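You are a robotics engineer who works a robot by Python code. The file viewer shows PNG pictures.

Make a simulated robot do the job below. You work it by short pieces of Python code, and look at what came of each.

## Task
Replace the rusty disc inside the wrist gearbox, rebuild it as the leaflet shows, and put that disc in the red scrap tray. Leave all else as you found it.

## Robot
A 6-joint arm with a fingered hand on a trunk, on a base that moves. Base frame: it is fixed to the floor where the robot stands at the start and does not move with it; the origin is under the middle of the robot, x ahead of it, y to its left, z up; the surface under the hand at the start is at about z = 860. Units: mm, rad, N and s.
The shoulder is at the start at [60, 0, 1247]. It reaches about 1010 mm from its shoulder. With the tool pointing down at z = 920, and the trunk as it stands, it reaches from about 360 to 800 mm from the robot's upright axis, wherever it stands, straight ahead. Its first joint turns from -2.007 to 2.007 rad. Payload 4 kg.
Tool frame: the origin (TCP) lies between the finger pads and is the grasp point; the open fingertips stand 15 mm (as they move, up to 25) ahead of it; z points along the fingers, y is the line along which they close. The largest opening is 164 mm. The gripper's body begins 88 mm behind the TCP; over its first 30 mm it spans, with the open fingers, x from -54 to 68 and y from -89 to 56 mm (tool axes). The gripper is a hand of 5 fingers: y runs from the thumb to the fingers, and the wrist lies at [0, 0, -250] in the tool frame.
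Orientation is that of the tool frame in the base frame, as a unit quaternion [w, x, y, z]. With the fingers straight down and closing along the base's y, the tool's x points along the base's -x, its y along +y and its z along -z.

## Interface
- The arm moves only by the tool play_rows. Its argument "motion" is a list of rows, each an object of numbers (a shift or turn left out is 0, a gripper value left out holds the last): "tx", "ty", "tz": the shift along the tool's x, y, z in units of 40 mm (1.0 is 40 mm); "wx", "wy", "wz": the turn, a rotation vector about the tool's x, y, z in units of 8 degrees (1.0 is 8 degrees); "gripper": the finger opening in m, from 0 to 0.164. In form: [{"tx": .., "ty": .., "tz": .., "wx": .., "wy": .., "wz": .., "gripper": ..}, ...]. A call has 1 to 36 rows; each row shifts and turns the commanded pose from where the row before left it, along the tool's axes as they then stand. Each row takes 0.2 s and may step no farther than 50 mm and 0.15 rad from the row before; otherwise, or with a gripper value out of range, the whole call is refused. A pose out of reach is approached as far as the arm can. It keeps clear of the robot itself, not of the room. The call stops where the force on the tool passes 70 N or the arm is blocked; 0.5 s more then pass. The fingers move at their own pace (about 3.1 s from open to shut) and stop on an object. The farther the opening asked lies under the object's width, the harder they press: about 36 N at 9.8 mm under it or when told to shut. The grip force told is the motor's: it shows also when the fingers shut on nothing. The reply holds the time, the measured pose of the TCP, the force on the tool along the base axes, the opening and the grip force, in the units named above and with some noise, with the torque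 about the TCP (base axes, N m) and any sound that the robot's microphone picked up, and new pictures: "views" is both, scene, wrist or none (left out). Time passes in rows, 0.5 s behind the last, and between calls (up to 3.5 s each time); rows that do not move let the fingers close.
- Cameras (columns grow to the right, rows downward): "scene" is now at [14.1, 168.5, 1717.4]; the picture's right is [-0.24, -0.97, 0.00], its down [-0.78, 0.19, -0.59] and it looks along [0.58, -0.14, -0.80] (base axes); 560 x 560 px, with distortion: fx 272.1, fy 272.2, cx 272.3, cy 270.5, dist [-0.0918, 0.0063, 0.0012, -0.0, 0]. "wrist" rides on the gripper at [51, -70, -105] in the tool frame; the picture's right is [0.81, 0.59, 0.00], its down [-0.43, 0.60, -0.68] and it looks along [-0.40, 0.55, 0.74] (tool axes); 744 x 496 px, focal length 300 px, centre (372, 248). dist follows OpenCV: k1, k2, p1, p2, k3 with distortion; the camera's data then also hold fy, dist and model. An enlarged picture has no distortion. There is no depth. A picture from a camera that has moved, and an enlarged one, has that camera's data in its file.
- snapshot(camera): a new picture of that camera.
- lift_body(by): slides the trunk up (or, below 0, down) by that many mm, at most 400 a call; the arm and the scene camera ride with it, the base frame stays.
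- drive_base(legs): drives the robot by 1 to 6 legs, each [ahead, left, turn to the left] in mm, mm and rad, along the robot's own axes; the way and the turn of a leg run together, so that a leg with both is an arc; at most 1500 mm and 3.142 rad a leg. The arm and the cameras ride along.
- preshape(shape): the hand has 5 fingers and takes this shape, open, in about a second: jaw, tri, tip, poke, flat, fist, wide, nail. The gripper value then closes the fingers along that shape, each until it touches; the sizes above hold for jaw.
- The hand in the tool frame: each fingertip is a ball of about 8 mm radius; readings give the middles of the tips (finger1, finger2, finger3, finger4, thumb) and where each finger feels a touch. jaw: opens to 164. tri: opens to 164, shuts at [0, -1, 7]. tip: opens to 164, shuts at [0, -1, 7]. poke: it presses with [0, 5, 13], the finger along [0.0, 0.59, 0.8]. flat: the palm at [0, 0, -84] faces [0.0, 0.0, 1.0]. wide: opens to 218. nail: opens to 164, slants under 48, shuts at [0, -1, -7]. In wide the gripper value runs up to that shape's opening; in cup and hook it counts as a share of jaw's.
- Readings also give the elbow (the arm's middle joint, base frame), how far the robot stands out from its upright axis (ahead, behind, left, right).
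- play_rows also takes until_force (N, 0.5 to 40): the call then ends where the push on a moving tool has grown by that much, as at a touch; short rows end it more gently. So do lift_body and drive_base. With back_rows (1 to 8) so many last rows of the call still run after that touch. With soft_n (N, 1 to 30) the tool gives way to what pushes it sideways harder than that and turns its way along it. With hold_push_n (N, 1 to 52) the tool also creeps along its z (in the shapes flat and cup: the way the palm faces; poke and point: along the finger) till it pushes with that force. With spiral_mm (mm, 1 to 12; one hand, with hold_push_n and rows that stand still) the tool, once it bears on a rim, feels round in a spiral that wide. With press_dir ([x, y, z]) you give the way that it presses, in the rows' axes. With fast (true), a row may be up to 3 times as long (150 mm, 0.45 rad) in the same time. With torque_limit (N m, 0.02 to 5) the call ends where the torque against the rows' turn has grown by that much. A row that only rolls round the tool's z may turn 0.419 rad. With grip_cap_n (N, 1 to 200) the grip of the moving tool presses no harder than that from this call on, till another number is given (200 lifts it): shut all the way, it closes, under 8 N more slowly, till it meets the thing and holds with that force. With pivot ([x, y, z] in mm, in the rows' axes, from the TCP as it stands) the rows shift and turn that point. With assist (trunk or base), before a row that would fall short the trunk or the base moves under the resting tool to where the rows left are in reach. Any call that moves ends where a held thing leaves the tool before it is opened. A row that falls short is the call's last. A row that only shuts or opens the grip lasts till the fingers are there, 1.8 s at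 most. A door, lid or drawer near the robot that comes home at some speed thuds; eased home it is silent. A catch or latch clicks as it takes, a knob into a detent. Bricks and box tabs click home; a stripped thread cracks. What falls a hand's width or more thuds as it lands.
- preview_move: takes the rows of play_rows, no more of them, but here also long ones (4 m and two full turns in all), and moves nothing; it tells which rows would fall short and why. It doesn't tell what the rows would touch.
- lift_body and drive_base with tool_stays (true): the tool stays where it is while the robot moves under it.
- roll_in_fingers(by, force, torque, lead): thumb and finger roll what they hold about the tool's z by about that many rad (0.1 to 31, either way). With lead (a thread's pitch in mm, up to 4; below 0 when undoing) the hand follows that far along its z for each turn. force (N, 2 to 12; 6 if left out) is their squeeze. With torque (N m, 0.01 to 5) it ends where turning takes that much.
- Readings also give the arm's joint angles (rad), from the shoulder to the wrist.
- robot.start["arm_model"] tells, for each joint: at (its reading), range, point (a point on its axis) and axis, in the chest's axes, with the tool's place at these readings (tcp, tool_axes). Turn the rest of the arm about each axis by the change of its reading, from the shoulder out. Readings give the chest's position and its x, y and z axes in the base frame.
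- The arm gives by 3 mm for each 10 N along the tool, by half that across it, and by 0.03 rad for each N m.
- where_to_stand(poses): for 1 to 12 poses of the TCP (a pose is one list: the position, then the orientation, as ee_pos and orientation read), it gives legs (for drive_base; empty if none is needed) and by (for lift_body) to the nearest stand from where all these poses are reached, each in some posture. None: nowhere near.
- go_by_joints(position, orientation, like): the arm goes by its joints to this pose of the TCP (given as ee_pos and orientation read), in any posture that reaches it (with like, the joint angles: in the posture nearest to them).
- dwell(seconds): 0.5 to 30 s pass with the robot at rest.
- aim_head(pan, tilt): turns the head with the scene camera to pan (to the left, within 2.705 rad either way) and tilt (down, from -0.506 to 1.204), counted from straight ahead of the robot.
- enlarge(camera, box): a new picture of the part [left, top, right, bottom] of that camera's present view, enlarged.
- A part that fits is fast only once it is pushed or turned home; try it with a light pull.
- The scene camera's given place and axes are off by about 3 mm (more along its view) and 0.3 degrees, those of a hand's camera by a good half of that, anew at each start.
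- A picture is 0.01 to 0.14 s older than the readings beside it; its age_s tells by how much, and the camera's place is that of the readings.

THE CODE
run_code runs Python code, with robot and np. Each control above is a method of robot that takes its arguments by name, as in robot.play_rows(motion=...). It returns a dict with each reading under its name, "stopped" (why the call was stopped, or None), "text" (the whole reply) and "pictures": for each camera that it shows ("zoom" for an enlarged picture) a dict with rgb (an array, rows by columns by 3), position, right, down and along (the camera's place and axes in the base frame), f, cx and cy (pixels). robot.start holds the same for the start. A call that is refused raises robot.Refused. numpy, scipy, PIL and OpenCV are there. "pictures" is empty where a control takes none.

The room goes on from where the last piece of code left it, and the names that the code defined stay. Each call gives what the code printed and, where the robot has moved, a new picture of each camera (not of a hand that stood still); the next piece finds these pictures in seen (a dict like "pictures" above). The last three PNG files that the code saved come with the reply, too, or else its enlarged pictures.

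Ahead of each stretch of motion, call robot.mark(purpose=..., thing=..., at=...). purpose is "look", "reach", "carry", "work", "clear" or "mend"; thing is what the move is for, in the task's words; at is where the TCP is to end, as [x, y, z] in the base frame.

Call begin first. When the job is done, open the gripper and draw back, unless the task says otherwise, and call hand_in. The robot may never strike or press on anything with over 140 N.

Request:
begin()

```text
The code runs in /workdir/runs/start0.
time_s: 0.0
ee_pos: [577.6, -157.3, 1109.6]
orientation: [-0.001, 0.0, 1.0, 0.0]
force: [0.5, -0.3, -0.1]
moment: [0.02, 0.0, -0.01]
grip_width: 164.0
finger_force: 0.2
shape: jaw
fingertips: [[85.1, -28.6, 7.9], [52.7, 73.2, 6.9], [-53.0, 72.6, 6.4], [-85.0, -28.1, 7.8], [0.0, -90.3, 7.8]]
joint angles: [0.297, 0.424, 0.0, 1.73, 0.0, 0.986, -1.868]
elbow: [230.1, -51.8, 1552.8]
trunk travel left (down, up): [-775.0, 215.0]
robot x, y, heading: [5.9, 1.6, 0.001]
stands out: [674.0, 308.0, 308.0, 308.0]
chest position: [2.2, 0.4, 1247.3]
chest axes: [[1.0, 0.0, -0.0015], [0.0, 1.0, -0.0003], [0.0015, 0.0003, 1.0]]
head pan, tilt: [-0.241, 0.934]
at 0 s; pictures: scene, wrist
```

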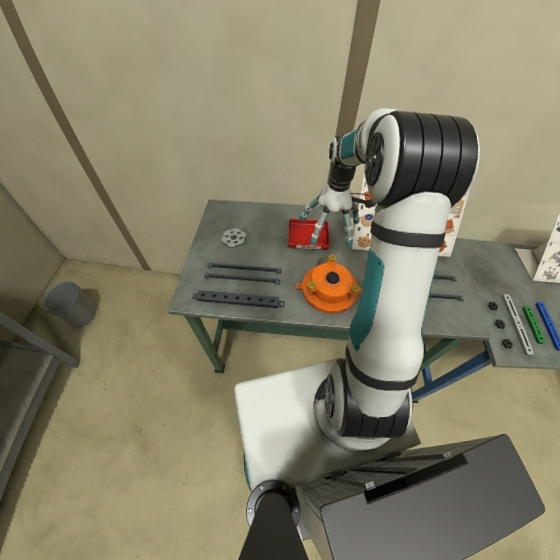

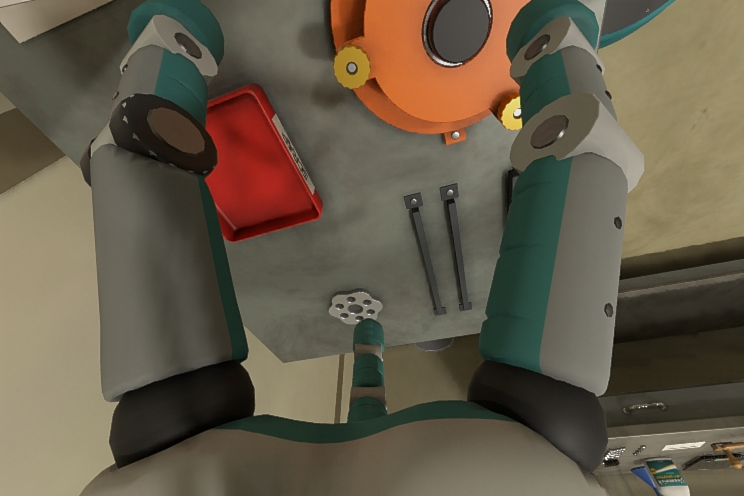

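```python
import json
from PIL import Image
print(robot.start.keys())
print(robot.start['text'])
print(robot.start['arm_model'])
for k,v in robot.start['pictures'].items():
    print(k,{a:b for a,b in v.items() if a!='rgb'})
r=robot.enlarge(camera='scene',box=[280,230,380,330])
Image.fromarray(r['pictures']['zoom']['rgb']).save('z1.png')
print({a:b for a,b in r['pictures']['zoom'].items() if a!='rgb'}, r['pictures']['zoom']['rgb'].shape)
r=robot.enlarge(camera='scene',box=[340,160,480,300])
Image.fromarray(r['pictures']['zoom']['rgb']).save('z2.png')
r=robot.enlarge(camera='scene',box=[170,180,330,340])
Image.fromarray(r['pictures']['zoom']['rgb']).save('z3.png')
```

```text
dict_keys(['stopped', 'text', 'time_s', 'ee_pos', 'orientation', 'force', 'moment', 'grip_width', 'finger_force', 'shape', 'fingertips', 'joint angles', 'elbow', 'trunk travel left (down, up)', 'robot x, y, heading', 'stands out', 'chest position', 'chest axes', 'head pan, tilt', 'pictures', 'arm_model'])
time_s: 0.0
ee_pos: [577.6, -157.3, 1109.6]
orientation: [-0.001, 0.0, 1.0, 0.0]
force: [0.5, -0.3, -0.1]
moment: [0.02, 0.0, -0.01]
grip_width: 164.0
finger_force: 0.2
shape: jaw
fingertips: [[85.1, -28.6, 7.9], [52.7, 73.2, 6.9], [-53.0, 72.6, 6.4], [-85.0, -28.1, 7.8], [0.0, -90.3, 7.8]]
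joint angles: [0.297, 0.424, 0.0, 1.73, 0.0, 0.986, -1.868]
elbow: [230.1, -51.8, 1552.8]
trunk travel left (down, up): [-775.0, 215.0]
robot x, y, heading: [5.9, 1.6, 0.001]
stands out: [674.0, 308.0, 308.0, 308.0]
chest position: [2.2, 0.4, 1247.3]
chest axes: [[1.0, 0.0, -0.0015], [0.0, 1.0, -0.0003], [0.0015, 0.0003, 1.0]]
head pan, tilt: [-0.241, 0.934]
{'at': [0.29653, 0.42499, 0.0, 1.73049, 0.0, 0.98559, -1.8675], 'range': [[-1.95477, 1.95477], [-0.31416, 2.70526], [0.0, 0.0], [0.03491, 2.56563], [-2.86234, 2.86234], [-1.41372, 1.41372], [-3.00197, 3.00197]], 'point': [[58.3, -0.3, -99.6], [58.2, -0.4, 0.4], [99.7, -13.1, 96.9], [230.7, -53.3, 306.0], [354.5, -91.1, 267.2], [574.0, -158.0, 115.8], [574.1, -158.0, 45.8]], 'axis': [[0.0015, 0.0003, -1.0], [0.2922, 0.9564, 0.0007], [0.0, 0.0, 0.0], [0.2922, 0.9564, 0.0007], [0.7983, -0.2435, -0.5508], [0.2923, 0.9563, 0.0007], [0.0019, 0.0002, -1.0]], 'slides': [False, False, False, False, False, False, False], 'tcp': [574.5, -158.0, -134.2], 'tool_axes': [[-1.0, -0.0001, -0.0019], [-0.0001, 1.0, 0.0002], [0.0019, 0.0002, -1.0]]}
scene {'position': array([  14.1,  168.5, 1717.4]), 'right': array([-2.378e-01, -9.713e-01,  6.000e-04]), 'down': array([-0.7818,  0.1911, -0.5935]), 'along': array([ 0.5763, -0.1416, -0.8048]), 'f': 272.1, 'cx': 272.3, 'cy': 270.5, 'fy': 272.2, 'dist': array([-0.0918,  0.0063,  0.0012, -0.    ,  0.    ]), 'model': 'radial', 'age_s': 0.084}
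wrist {'position': array([ 528.7, -225.8, 1214.7]), 'right': array([-8.090e-01,  5.878e-01, -7.000e-04]), 'down': array([0.432 , 0.5952, 0.6776]), 'along': array([ 0.3987,  0.5479, -0.7354]), 'f': 299.6, 'cx': 372.0, 'cy': 248.0, 'age_s': 0.105}
{'position': array([  14.1,  168.5, 1717.4]), 'right': array([-2.378e-01, -9.713e-01,  6.000e-04]), 'down': array([-0.7818,  0.1911, -0.5935]), 'along': array([ 0.5763, -0.1416, -0.8048]), 'f': 1493.6, 'cx': -42.7, 'cy': 227.0, 'age_s': 0.084} (560, 560, 3)
at 0 s; pictures: z1.png, z2.png, z3.png
```

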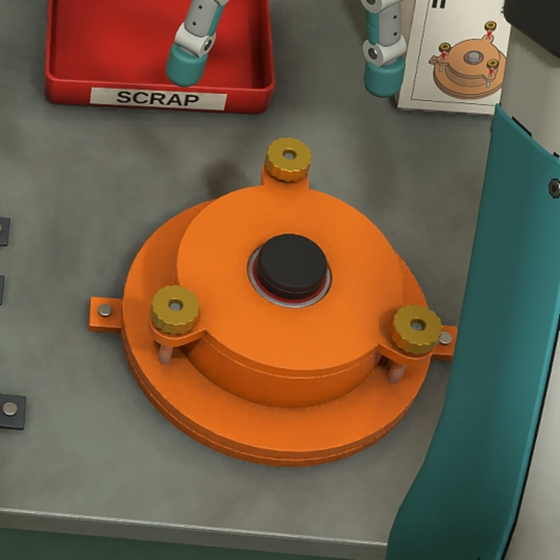

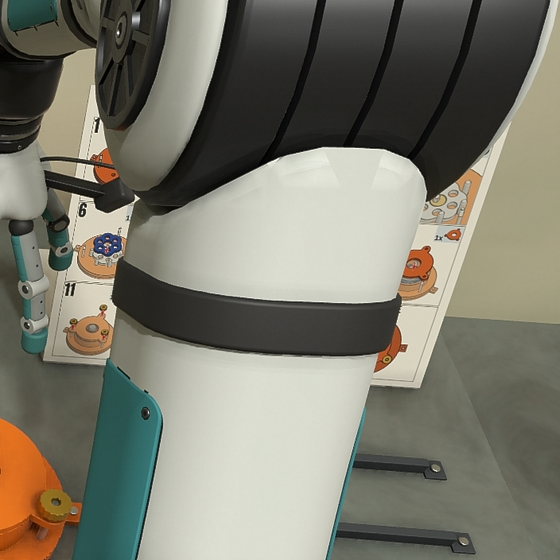

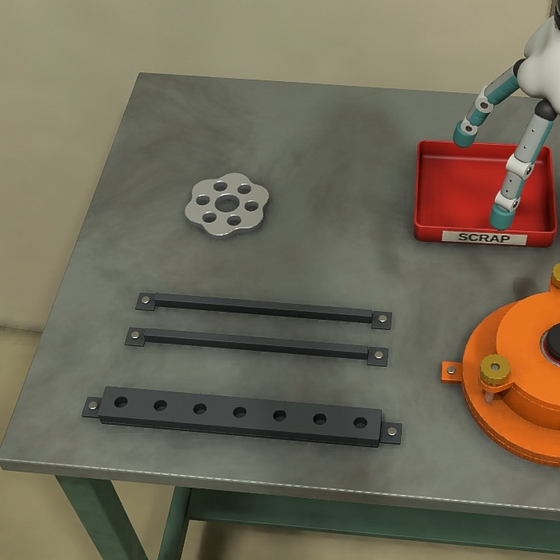

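```python
import cv2
from scipy.spatial.transform import Rotation as Rot
def ray(p,u,v):
    if 'dist' in p and p.get('dist') is not None:
        K=np.array([[p['f'],0,p['cx']],[0,p.get('fy',p['f']),p['cy']],[0,0,1]])
        x,y=cv2.undistortPointsIter(np.array([[[u,v]]],float),K,np.array(p['dist'],float),None,None,(3,100,1e-9))[0,0]
    else:
        x=(u-p['cx'])/p['f']; y=(v-p['cy'])/p['f']
    d=np.array(p['along'])+x*np.array(p['right'])+y*np.array(p['down'])
    return np.array(p['position'],float),d/np.linalg.norm(d)
def bp(p,u,v,z):
    o,d=ray(p,u,v); return o+d*(z-o[2])/d[2]
def proj(p,P):
    P=np.array(P,float)-p['position']
    x=P@p['right']/(P@p['along']); y=P@p['down']/(P@p['along'])
    if 'dist' in p:
        k1,k2,p1,p2,k3=p['dist']; r2=x*x+y*y
        s=1+k1*r2+k2*r2*r2+k3*r2**3
        x,y=x*s+2*p1*x*y+p2*(r2+2*x*x), y*s+p1*(r2+2*y*y)+2*p2*x*y
    return np.array([p['f']*x+p['cx'],p.get('fy',p['f'])*y+p['cy']])
def tri(obs):
    A=np.zeros((3,3));b=np.zeros(3);rs=[]
    for p,u,v in obs:
        o,d=ray(p,u,v);M=np.eye(3)-np.outer(d,d);A+=M;b+=M@o;rs.append((o,M))
    X=np.linalg.solve(A,b)
    return X,[round(float(np.linalg.norm(M@(X-o))),1) for o,M in rs]
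Z={}
def zoom(cam,box,name):
    r=robot.enlarge(camera=cam,box=[int(round(b)) for b in box]); p=r['pictures']['zoom']; Z[name]=p
    Image.fromarray(p['rgb']).save(name+'.png'); return p
np.set_printoptions(precision=1,suppress=True)
S0=robot.start['pictures']['scene'];W0=robot.start['pictures']['wrist']
zoom('scene',[420,230,560,370],'a1')
zoom('wrist',[320,0,540,160],'a2')
zoom('wrist',[295,265,420,350],'a3')
for n,(u,v) in dict(spare=(234,237),tray=(308,234),gb=(332,277),lfl=(352,250),lfr=(451,256),tfl=(168,312),tbl=(209,200)).items(): print(n,bp(S0,u,v,860))
print(tri([(S0,234,237),(W0,356,308)]))
```

```text
spare [842.1 135.7 860. ]
tray [ 783.3 -180.7  860. ]
gb [ 543.1 -199.1  860. ]
lfl [ 652.5 -331.8  860. ]
lfr [ 522.5 -741.5  860. ]
tfl [538.  422.9 860. ]
tbl [1119.8  217.3  860. ]
(array([829.5, 136.2, 873.2]), [0.1, 0.1])
at 0 s; pictures: a1.png, a2.png, a3.png
```

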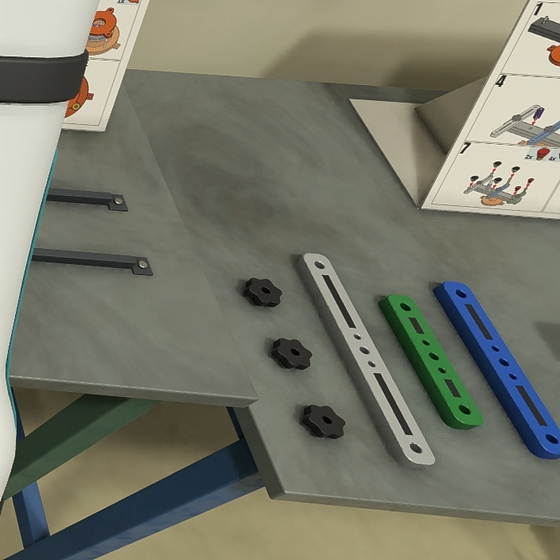

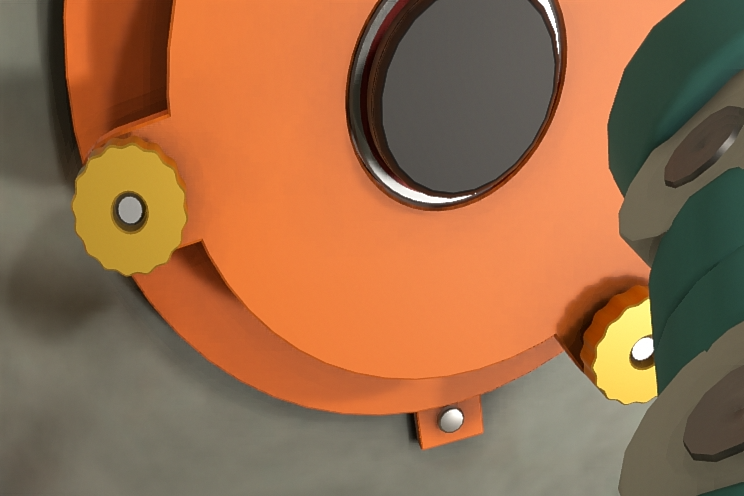

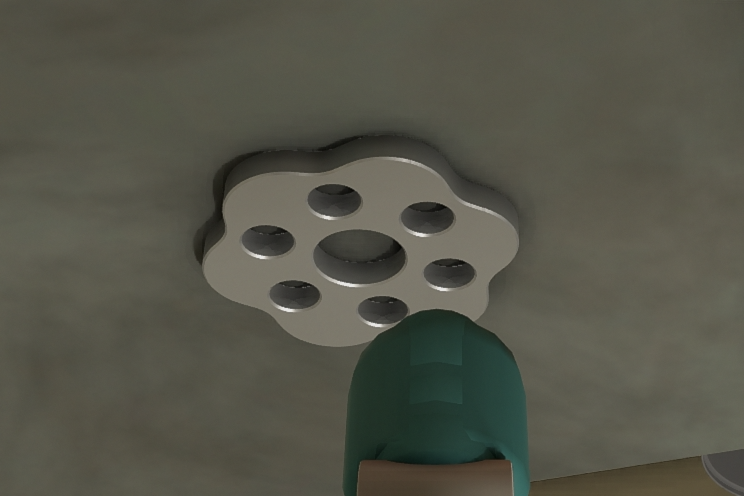

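```python
zL=zoom('scene',[340,160,480,300],'b0')
zG=zoom('scene',[285,238,378,331],'b1')
zW=Z['a2']
zT=zoom('scene',[170,180,330,340],'b2')
for z in (860,865):
    print('z',z)
    BL=bp(zL,45,362,z);BR=bp(zL,421,388,z);print(BL,BR,np.linalg.norm(BL-BR))
    e=(BR-BL)/np.linalg.norm(BR-BL)
    o,d=ray(zL,92,86); t=((BL-o)@e)/(d@e); print('TL',o+t*d)
    print('edge',bp(S0,168,311,z),bp(S0,484,333,z),bp(S0,209,200,z))
z1={**robot.start['pictures']['scene']}; z1={k:z1[k] for k in ('position','right','down','along')}; z1.update(f=1493.6,cx=-42.7,cy=227.0)
print('nutA',tri([(z1,289,155),(zW,130,209)]))
print('nutB',tri([(z1,175,305),(zW,643,349)]))
print('tab',tri([(z1,104,310),(zW,451,420)]))
print('knob',tri([(z1,293,259),(zW,469,92)]))
```

```text
z 860
[ 655.7 -335.   860. ] [ 517.5 -735.8  860. ] 423.9399845605741
TL [ 803.2 -385.8 1119.5]
edge [542.1 422.9 860. ] [ 183.2 -646.9  860. ] [1119.8  217.3  860. ]
z 865
[ 651.9 -332.   865. ] [ 514.6 -730.5  865. ] 421.46774298977533
TL [ 798.6 -382.6 1123. ]
edge [539.  421.4 865. ] [ 182.2 -642.2  865. ] [1113.4  217.   865. ]
nutA (array([ 571.5, -192.8,  949.5]), [2.4, 2.4])
nutB (array([478.3, -82.2, 946.2]), [2.4, 2.4])
tab (array([530.6, -58.7, 872. ]), [2.5, 2.5])
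knob (array([ 492.8, -164.9,  947.3]), [2.6, 2.6])
at 0 s; pictures: b0.png, b1.png, b2.png
```

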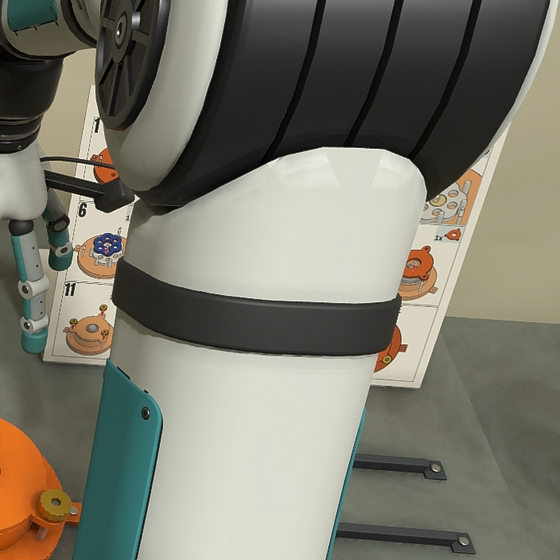

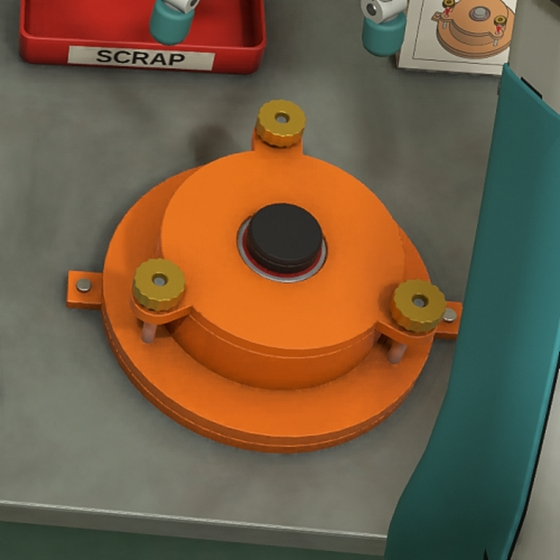

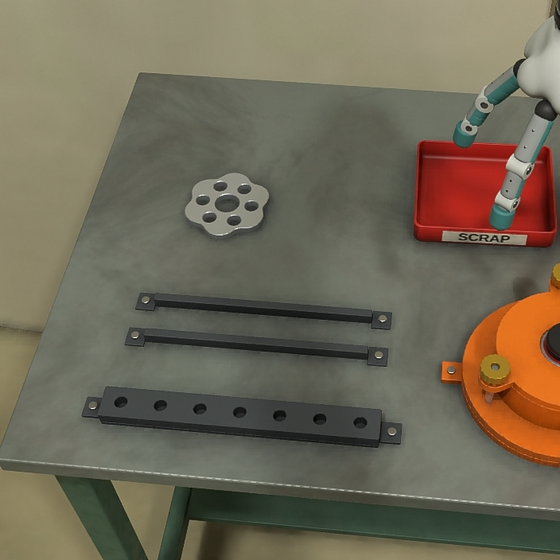

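```python
def q2R(q): return Rot.from_quat([q[1],q[2],q[3],q[0]]).as_matrix()
def R2q(R):
    x,y,z,w=Rot.from_matrix(R).as_quat(); return [float(w),float(x),float(y),float(z)]
def Rz(d): return Rot.from_euler('z',d,degrees=True).as_matrix()
RD=np.diag([-1.,1,-1])
def down(yaw): return Rz(yaw)@RD     # yaw 0: tool y along base +y
last=robot.start
def pose(): return np.array(last['ee_pos'],float),q2R(last['orientation'])
def yaw_of(R): return np.degrees(np.arctan2(-R[0,1],R[1,1]))
def show(r,keys=('stopped','time_s','ee_pos','force','moment','grip_width','finger_force','joint angles')):
    R=q2R(r['orientation'])
    print({k:r.get(k) for k in keys},'yaw %.1f'%yaw_of(R),'zaxis',np.round(R[:,2]*1000)/10)
    known=('time_s','ee_pos','orientation','force','moment','grip_width','finger_force','shape','fingertips','joint angles','elbow','trunk travel','robot x','stands out','chest ','head pan')
    for l in r['text'].split('\n'):
        if not l.startswith(known): print('   >',l)
def rows_from(poses,p0,R0,grips=None):
    rows=[];p,R=p0,R0
    for i,(p1,R1) in enumerate(poses):
        t=R.T@(p1-p)/40; w=np.degrees(Rot.from_matrix(R.T@R1).as_rotvec())/8
        row=dict(tx=float(t[0]),ty=float(t[1]),tz=float(t[2]),wx=float(w[0]),wy=float(w[1]),wz=float(w[2]))
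        if grips is not None and grips[i] is not None: row['gripper']=float(grips[i])/1000
        rows.append(row);p,R=p1,R1
    return rows
def plan(wps,p0=None,R0=None,step=40,astep=0.135,blend=25,ease=True):
    """wps: list of (pos,R or None). Corners rounded, speed eased at both ends."""
    if p0 is None: p0,R0=pose()
    P=[np.array(p0,float)];Q=[R0]
    for p,R in wps: P.append(np.array(p,float));Q.append(Q[-1] if R is None else R)
    dp=[];dR=[]
    for i in range(len(P)-1):
        rv=Rot.from_matrix(Q[i].T@Q[i+1]).as_rotvec()
        n=max(2,int(max(np.linalg.norm(P[i+1]-P[i]),np.linalg.norm(rv)*step/astep)))
        for s in np.arange(n)/n: dp.append(P[i]+s*(P[i+1]-P[i]));dR.append(Q[i]@Rot.from_rotvec(rv*s).as_matrix())
    dp.append(P[-1]);dR.append(Q[-1]);dp=np.array(dp)
    if len(P)>2 and blend>0:
        sm=dp.copy()
        for i in range(len(dp)):
            k=min(blend,i,len(dp)-1-i); sm[i]=dp[i-k:i+k+1].mean(0)
        dp=sm
    c=[0]
    for i in range(len(dp)-1):
        c.append(c[-1]+max(np.linalg.norm(dp[i+1]-dp[i])/step,Rot.from_matrix(dR[i].T@dR[i+1]).magnitude()/astep,1e-9))
    c=np.array(c);L=c[-1]
    n=max(1,int(np.ceil(L+(1.0 if ease and L>0.5 else 0))))
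    w=np.ones(n)
    if ease and n>=3: w[0]=0.55;w[-1]=0.45
    s=np.cumsum(w)/w.sum()*L
    out=[]
    for x in s:
        j=min(np.searchsorted(c,x,side='right')-1,len(c)-2); a=min(1,(x-c[j])/(c[j+1]-c[j]))
        out.append((dp[j]+a*(dp[j+1]-dp[j]),dR[j]@Rot.from_rotvec(a*Rot.from_matrix(dR[j].T@dR[j+1]).as_rotvec()).as_matrix()))
    return out,np.array(p0,float),R0
def play(rows,quiet=False,**kw):
    global last
    last=robot.play_rows(motion=rows,**kw)
    if not quiet: show(last)
    return last
def move(wps,grip=None,step=40,astep=0.135,blend=25,ease=True,preview=False,gfrom=0,**kw):
    ps,p0,R0=plan(wps,step=step,astep=astep,blend=blend,ease=ease)
    g=None if grip is None else [grip if i>=int(gfrom*len(ps)) else None for i in range(len(ps))]
    rows=rows_from(ps,p0,R0,g)
    if preview:
        print(len(rows),robot.preview_move(motion=rows)['text']);return
    return play(rows,**kw)
def do(name,**kw):
    global last
    last=getattr(robot,name)(**kw);show(last);return last
CAMP=np.array([51,-70,-105.]);CR=np.array([0.809,0.588,0]);CD=np.array([-0.432,0.595,-0.678]);CA=np.array([-0.399,0.548,0.735])
def wcam(p,R): return dict(position=p+R@CAMP,right=R@CR,down=R@CD,along=R@CA,f=299.6,cx=372,cy=248)
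LC=[np.array(c) for c in ([652,-332,865],[515,-731,865],[661,-781,1123],[799,-383,1123])]
cen=np.mean(LC,0)
for pl,yaw,tilt in (((470,-300,1130),-112,20),((480,-280,1130),-113,20),((450,-320,1140),-106,20)):
    az=np.radians(54+yaw);ax=np.array([np.sin(az),-np.cos(az),0])
    R=Rot.from_rotvec(ax*np.radians(tilt)).as_matrix()@down(yaw)
    c=wcam(np.array(pl,float),R);print(pl,c['position'],[proj(c,x) for x in LC])
    move([(pl,R)],preview=True)
```

```text
(470, -300, 1130) [ 407.9 -200.5 1199. ] [array([484.,  96.]), array([277.5, 216.1]), array([324.9, 359.4]), array([569.6, 331. ])]
16 every row is in reach
fingertips at the last pose, as now bent (base frame): [[479.0, -217.0, 1100.0], [557.0, -279.0, 1135.0], [515.0, -374.0, 1156.0], [412.0, -369.0, 1134.0], [389.0, -272.0, 1100.0]]
(480, -280, 1130) [ 419.7 -179.4 1199. ] [array([468.2, 103. ]), array([273.8, 220.2]), array([320.9, 360.3]), array([553.7, 332.3])]
16 every row is in reach
fingertips at the last pose, as now bent (base frame): [[490.0, -197.0, 1100.0], [567.0, -261.0, 1135.0], [524.0, -355.0, 1156.0], [420.0, -348.0, 1134.0], [400.0, -251.0, 1100.0]]
(450, -320, 1140) [ 377.9 -227.5 1209. ] [array([491.4,  98.2]), array([268.7, 204.6]), array([311.5, 352.9]), array([559. , 326.3])]
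15 every row is in reach
fingertips at the last pose, as now bent (base frame): [[450.0, -236.0, 1110.0], [534.0, -290.0, 1145.0], [503.0, -389.0, 1166.0], [399.0, -395.0, 1144.0], [367.0, -301.0, 1110.0]]
at 0 s; pictures: scene, wrist
```

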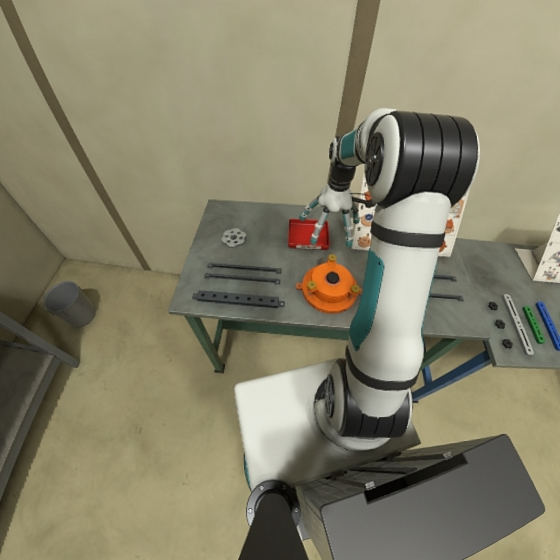

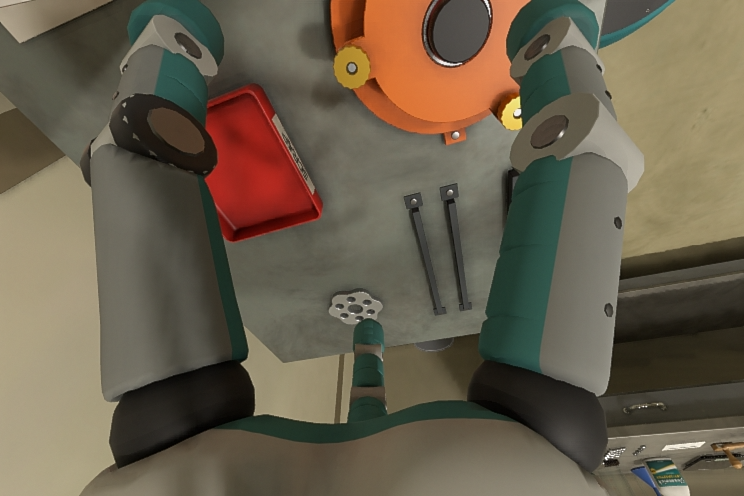

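```python
from scipy.optimize import minimize
poly=np.array([(232,10),(500,10),(503,200),(480,325),(390,312),(250,320),(225,170)],np.float32)
def mk(x):
    return np.array(x[:3]),Rot.from_rotvec([x[4]/100,x[5]/100,0]).as_matrix()@down(x[3])
def cost(x):
    p,R=mk(x);c=wcam(p,R)
    pen=sum(max(0,-cv2.pointPolygonTest(poly,tuple(map(float,proj(c,q))),True))**2 for q in LC)
    uv=np.array([proj(c,q) for q in LC],np.float32)
    return pen*3+np.linalg.norm(p-[520,-180,1060])+2*np.hypot(x[4],x[5])-cv2.contourArea(uv)/100
best=min((minimize(cost,[450,-300,1180,y0,-30,-10],method='Nelder-Mead',options=dict(maxiter=4000)) for y0 in (-95,-110,-125)),key=lambda r:r.fun)
print(best.x,best.fun);pL,RL=mk(best.x);c=wcam(pL,RL);print(c['position'],[proj(c,x) for x in LC])
move([(pL,RL)],preview=True)
```

```text
[ 574.8 -311.7 1125.6  -97.8  -56.8  -16.1] -349.8414076120025
[ 499.9 -207.6 1171.2] [array([500.1,   9.8]), array([229. ,  96.2]), array([241.7, 272.4]), array([480.2, 325.3])]
15 every row is in reach
fingertips at the last pose, as now bent (base frame): [[563.0, -242.0, 1072.0], [655.0, -276.0, 1111.0], [636.0, -366.0, 1165.0], [533.0, -385.0, 1159.0], [487.0, -310.0, 1101.0]]
at 0 s; pictures: scene, wrist
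```

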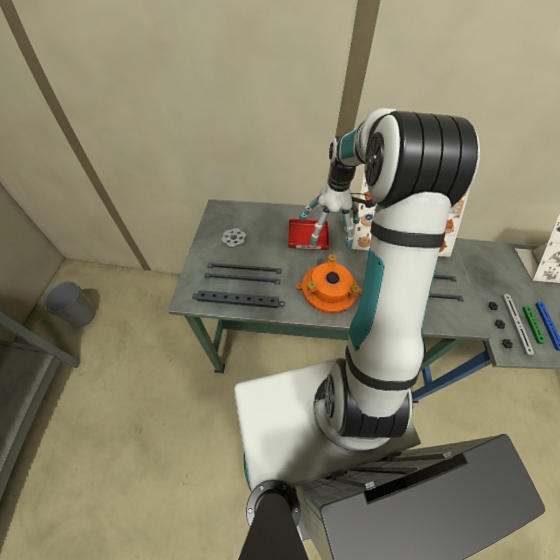

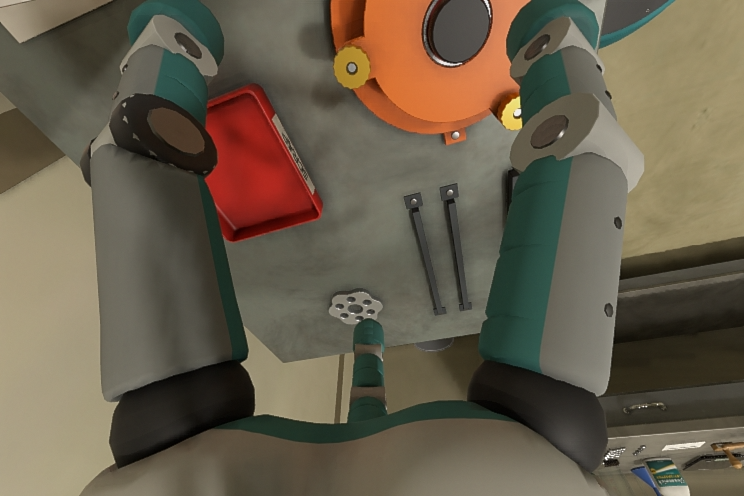

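```python
pL=pL+np.array([-15,5,8.])
robot.mark(purpose='look',thing='leaflet',at=pL.tolist())
move([(pL,RL)])
```

```text
{'stopped': None, 'time_s': 4.0, 'ee_pos': [558.1, -307.4, 1137.4], 'force': [0.8, 0.4, 0.9], 'moment': [0.0, 0.01, -0.02], 'grip_width': 164.0, 'finger_force': 0.1, 'joint angles': [0.363, 0.33, 0.0, 1.916, -0.787, 0.677, 0.347]} yaw -94.1 zaxis [ 15.1 -53.1 -83.3]
   > joints allow a turn about the tool's z of: [2.618, -3.316]
at 4 s; pictures: scene, wrist
```

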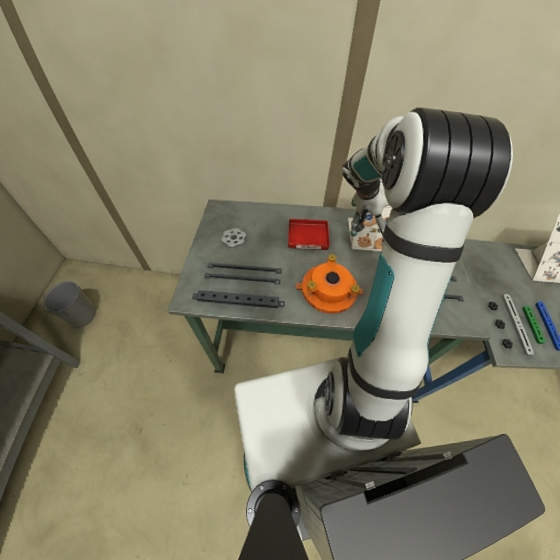

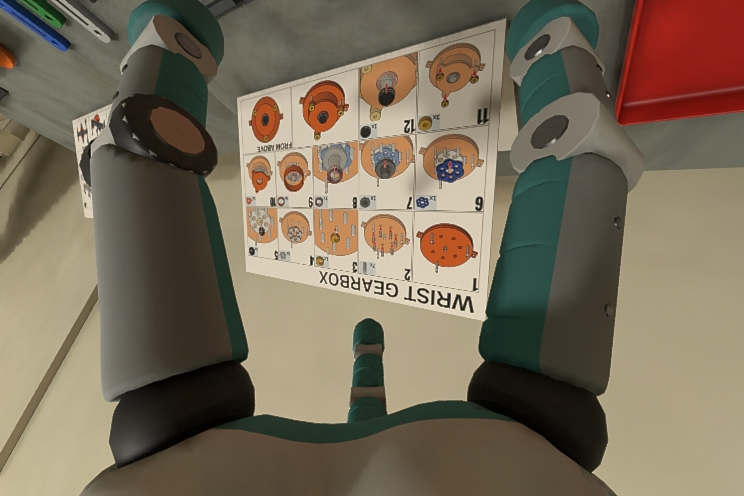

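```python
WL=seen['wrist'];S1=seen['scene']
# mosaic at 6x
big=np.zeros((496*6,744*6,3),np.uint8)
def mosaic(cam,x0,y0,x1,y1,base,scale=6):
    H,W=base['rgb'].shape[:2]
    tw,th=W//scale,H//scale
    out=np.zeros(((y1-y0)*scale,(x1-x0)*scale,3),np.uint8)
    U,V=np.meshgrid((np.arange(out.shape[1])+0.5)/scale-0.5+x0,(np.arange(out.shape[0])+0.5)/scale-0.5+y0)
    for yy in range(y0,y1,th-4):
        for xx in range(x0,x1,tw-4):
            bx=[max(0,min(xx-2,W-tw)),max(0,min(yy-2,H-th))];bx+= [bx[0]+tw,bx[1]+th]
            p=robot.enlarge(camera=cam,box=bx)['pictures']['zoom']
            k=p['f']/base['f']
            mu=((U-base['cx'])*k+p['cx']).astype(np.float32);mv=((V-base['cy'])*k+p['cy']).astype(np.float32)
            h,w=p['rgb'].shape[:2];m=(mu>=1)&(mu<=w-2)&(mv>=1)&(mv<=h-2)
            out[m]=cv2.remap(p['rgb'],mu,mv,cv2.INTER_CUBIC)[m]
    return out
M=mosaic('wrist',225,8,520,330,WL)
src=(np.array([(487,321),(246,271),(237,97),(507,17)],np.float32)-[225,8])*6
Hh=cv2.getPerspectiveTransform(src.astype(np.float32),np.array([(0,0),(2520,0),(2520,1800),(0,1800)],np.float32))
LF=cv2.warpPerspective(M,Hh,(2520,1800),flags=cv2.INTER_CUBIC)
Image.fromarray(LF).resize((1400,1000),Image.LANCZOS).save('leaf.png')
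Image.fromarray(LF[180:1260,0:1520]).save('leaf1.png')
Image.fromarray(LF[180:1260,1000:2520]).save('leaf2.png')
```

```text
at 4 s; pictures: leaf.png, leaf1.png, leaf2.png
```

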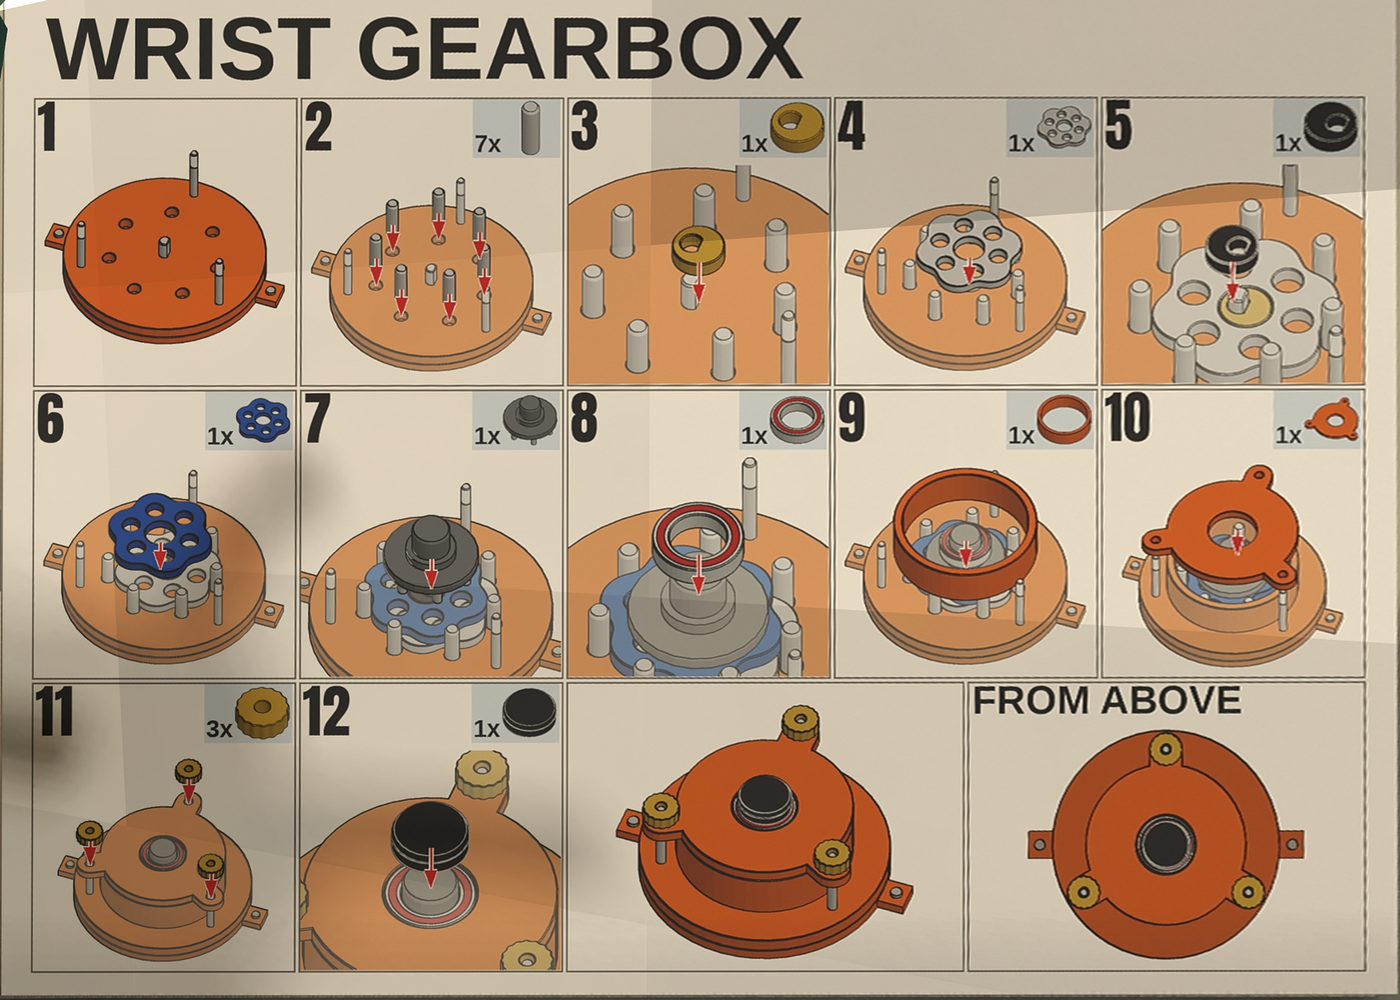

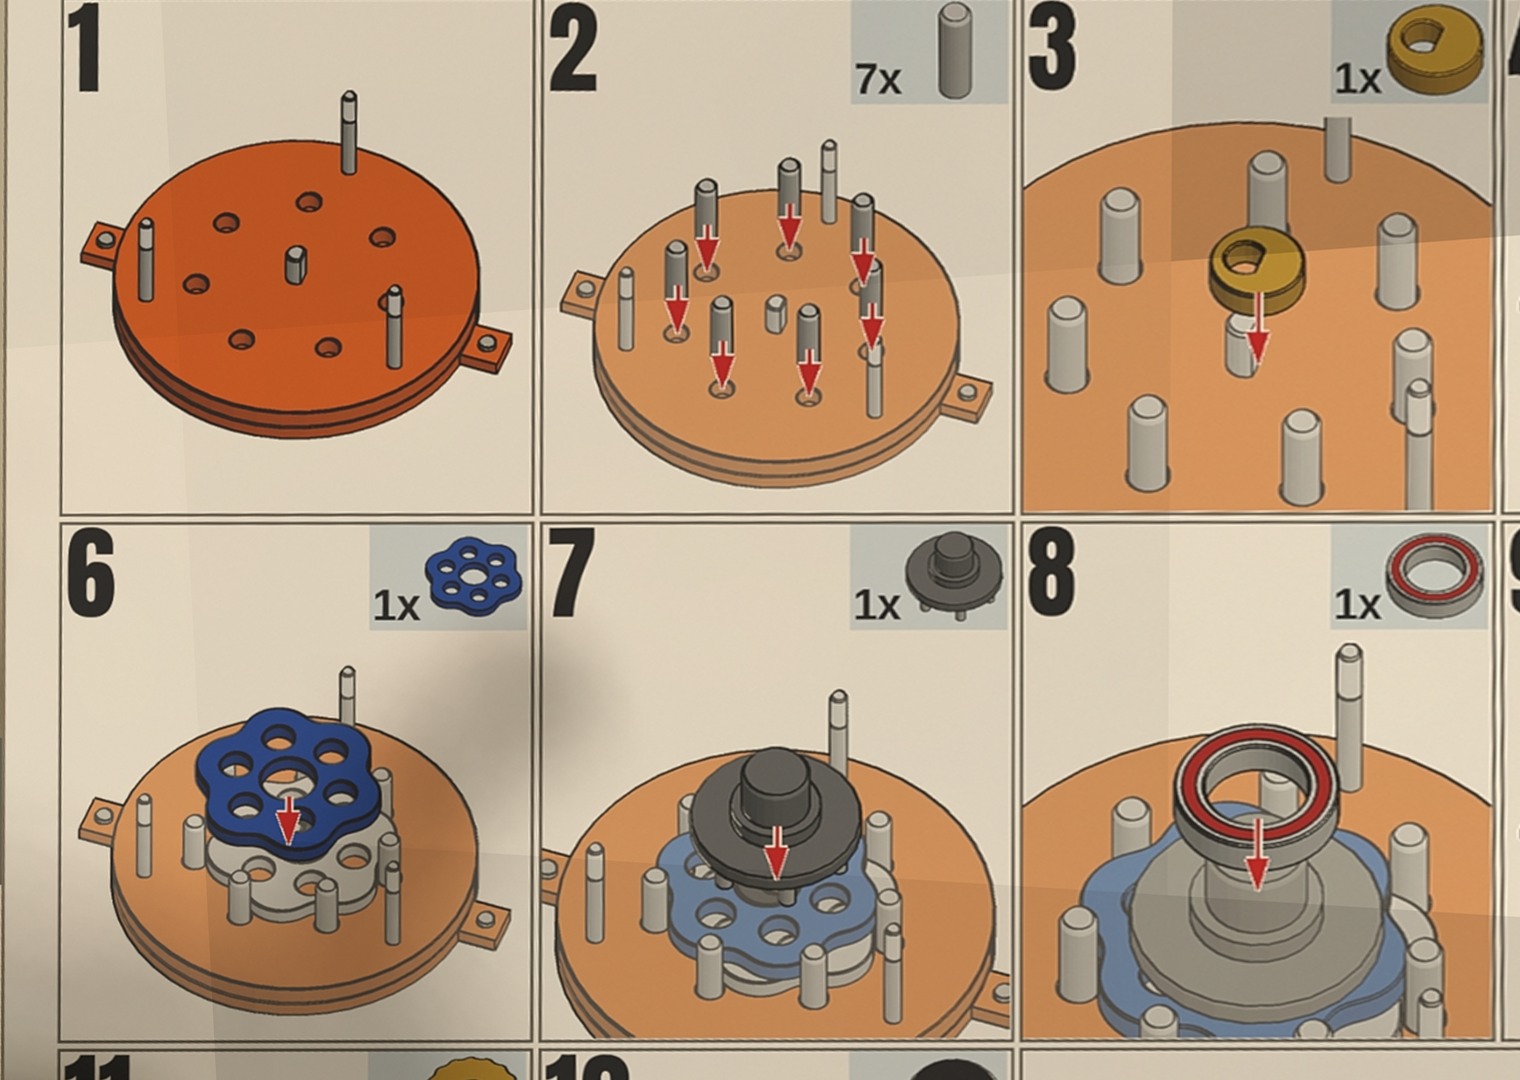

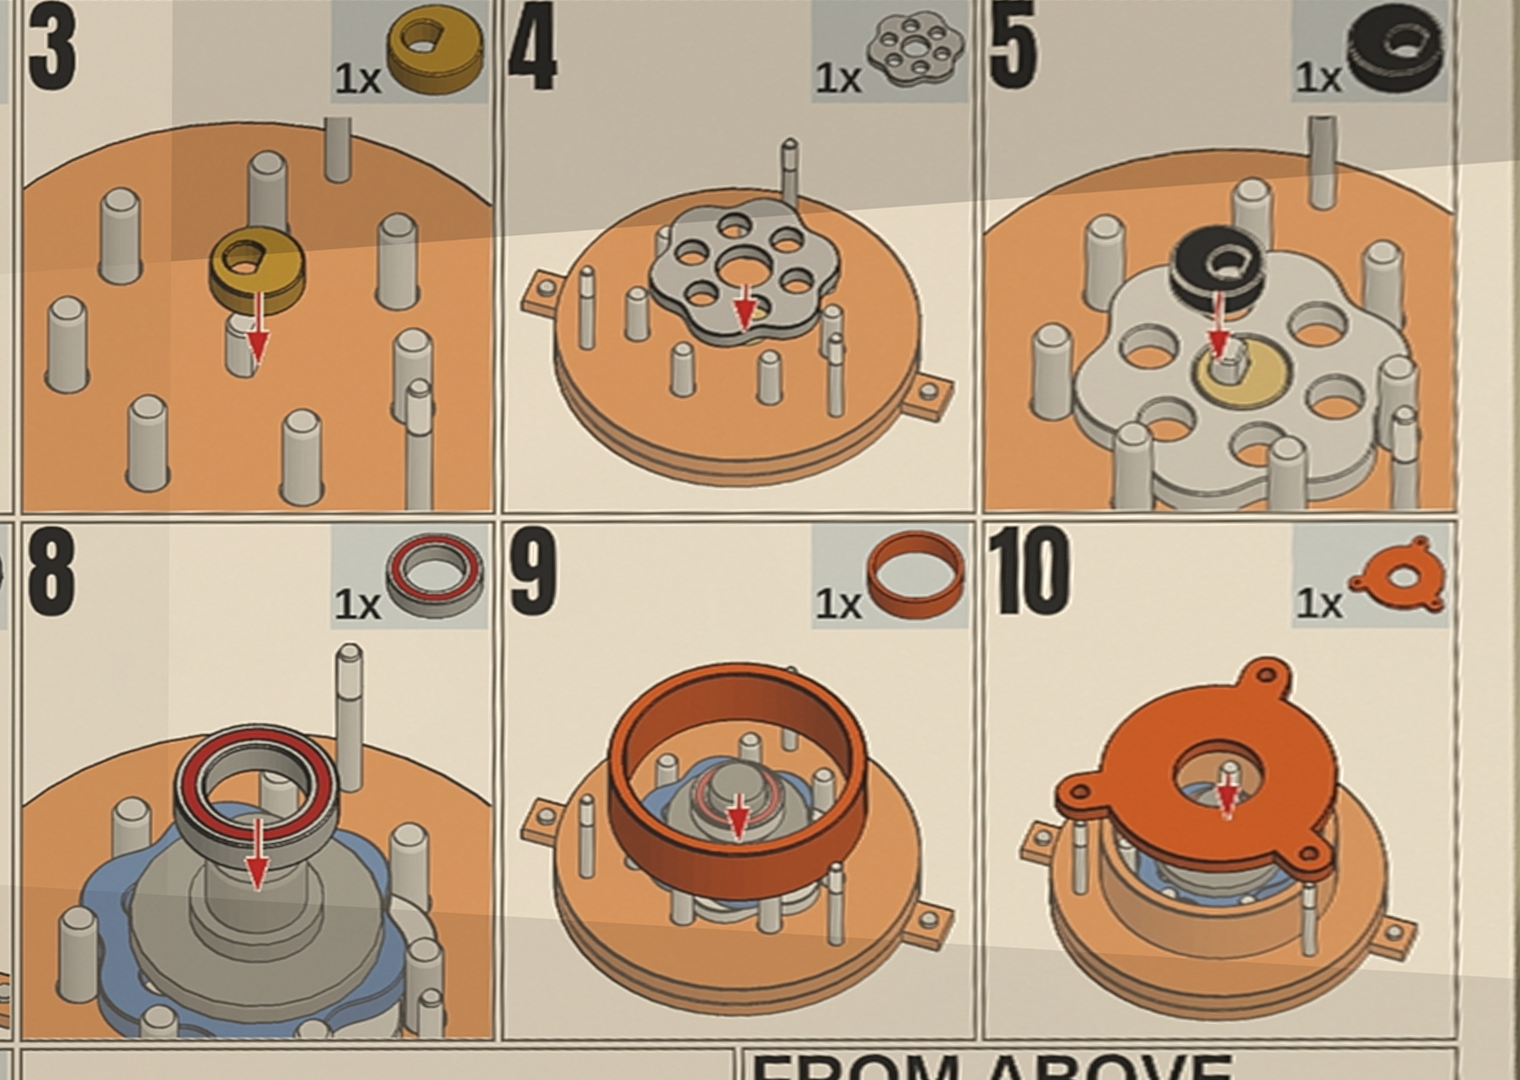

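```python
import time
Image.fromarray(LF[1200:1780,40:1280]).save('leaf3.png')
Image.fromarray(LF[1200:1780,1000:2500]).save('leaf4.png')
zT=Z['b2'];zL=Z['b0']
for n,(u,v) in dict(r1l=(146,300),r1r=(383,319),r2l=(134,336),r2r=(378,355),barl=(92,406),barr=(391,431)).items(): print(n,bp(zT,u,v,870))
for n,(u,v) in dict(R1r=(434,468),R2r=(465,543)).items(): print(n,bp(zL,u,v,870))
print('rail ends',tri([(S0,279.5,270.5),(W0,414,200)]),tri([(S0,278,281),(W0,450,191)]))
zoom('scene',[285,238,378,331],'c1')
print(robot.where_to_stand(poses=[[830,136,875]+R2q(down(-90)),[493,-165,900]+R2q(down(-90)),[440,-500,890]+R2q(down(-90))])['text'])
```

```text
r1l [703.6 250.6 870. ]
r1r [613.   -6.4 870. ]
r2l [656.1 269.  870. ]
r2r [566.8  11.3 870. ]
barl [575.6 321.  870. ]
barr [471.5  21.9 870. ]
R1r [ 412.5 -669.3  870. ]
R2r [ 325.1 -640.9  870. ]
rail ends (array([616.2,  -7.5, 869. ]), [1.1, 1.1]) (array([570.7,  10. , 867.1]), [0.7, 0.7])
legs: [[225.0, 75.0, 0.0]]
by: 0.0
at 4 s; pictures: scene, wrist, leaf3.png, leaf4.png, c1.png
```

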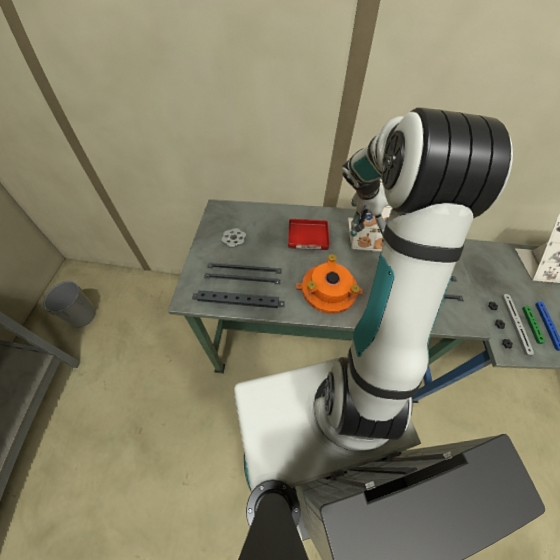

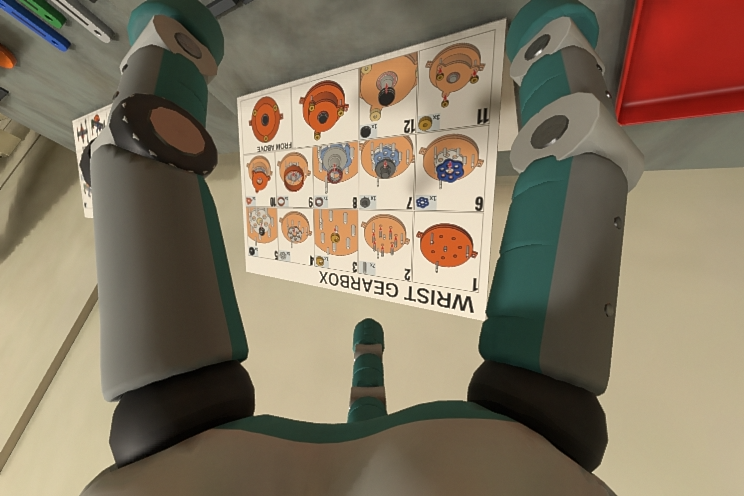

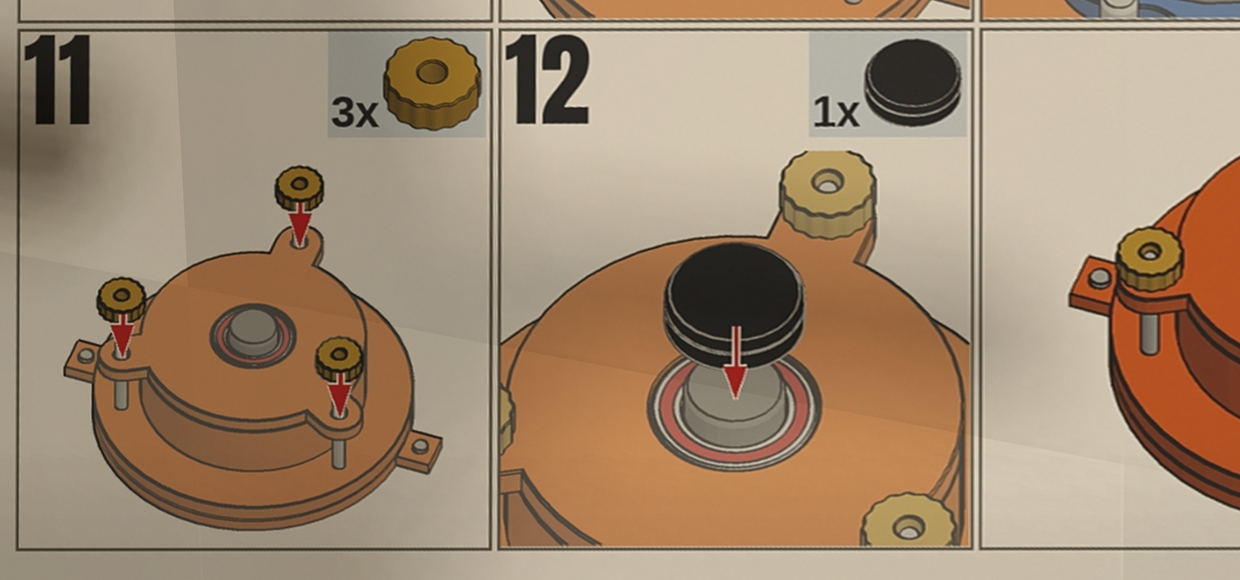

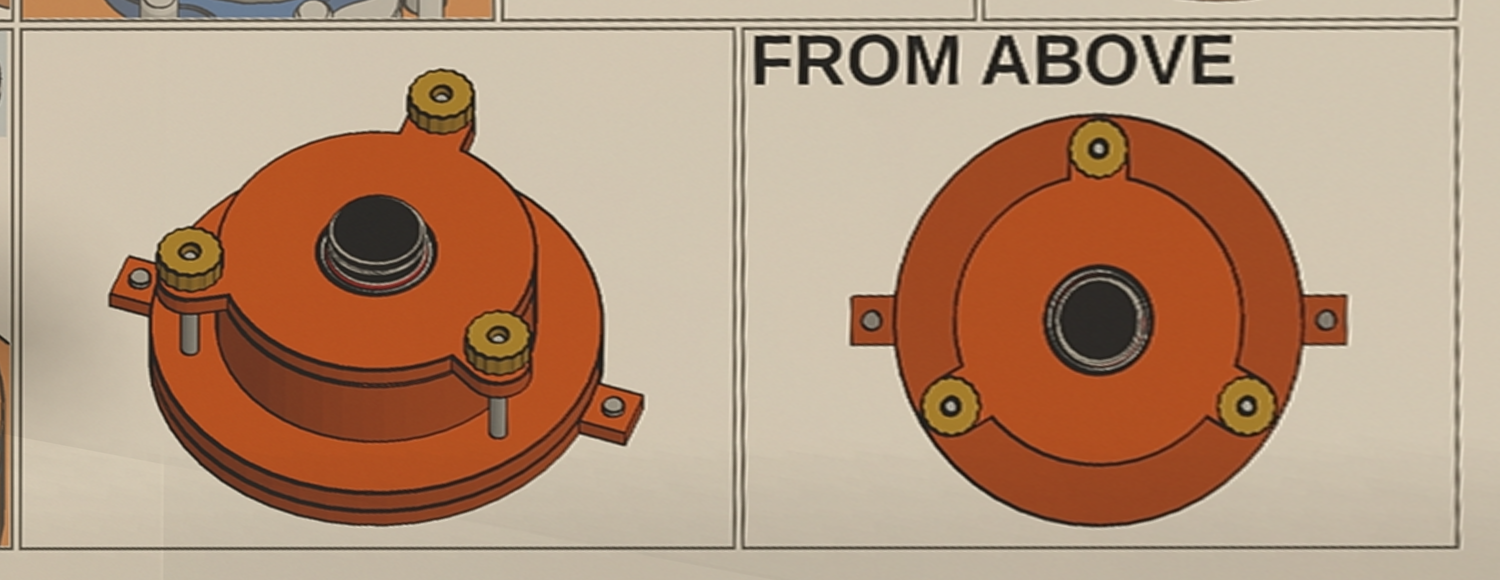

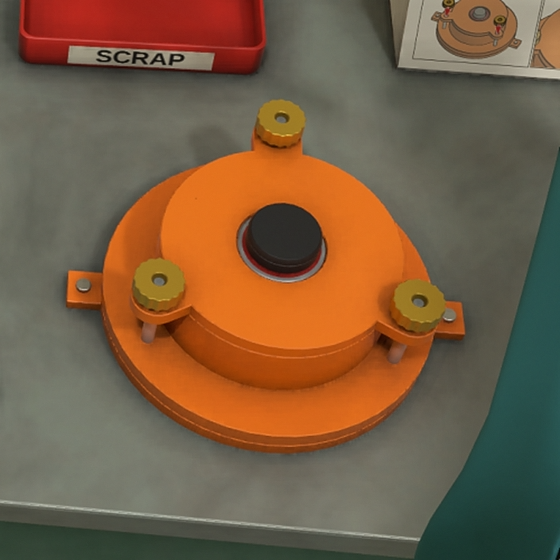

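```python
def prev_long(targets):
    p,R=pose();rows=rows_from([(np.array(a,float),b) for a,b in targets],p,R)
    print(robot.preview_move(motion=rows)['text'])
def asif(P,stand):
    d=np.array(P,float)-[stand[0],stand[1],0]; return Rz(-np.degrees(stand[2]))@d+[5.9,1.6,0]
st=(80,60,-0.33)
T=[(493,-165,1000),(493,-165,890),(430,-225,945),(830,136,980),(830,136,872),(775,-178,900),(430,-520,980),(430,-520,880)]
for t in T:print(asif(t,st))
prev_long([(asif(t,st),down(-60)) for t in T])
```

```text
[ 469.5  -77.4 1000. ]
[469.5 -77.4 890. ]
[ 429.4 -154.6  945. ]
[690.8 316.5 980. ]
[690.8 316.5 872. ]
[740.5   1.7 900. ]
[ 525.  -433.7  980. ]
[ 525.  -433.7  880. ]
every row is in reach
fingertips at the last pose, as now bent (base frame): [[460.0, -375.0, 871.0], [563.0, -352.0, 871.0], [616.0, -444.0, 872.0], [544.0, -522.0, 872.0], [448.0, -479.0, 872.0]]
at 4 s; pictures: scene, wrist
```

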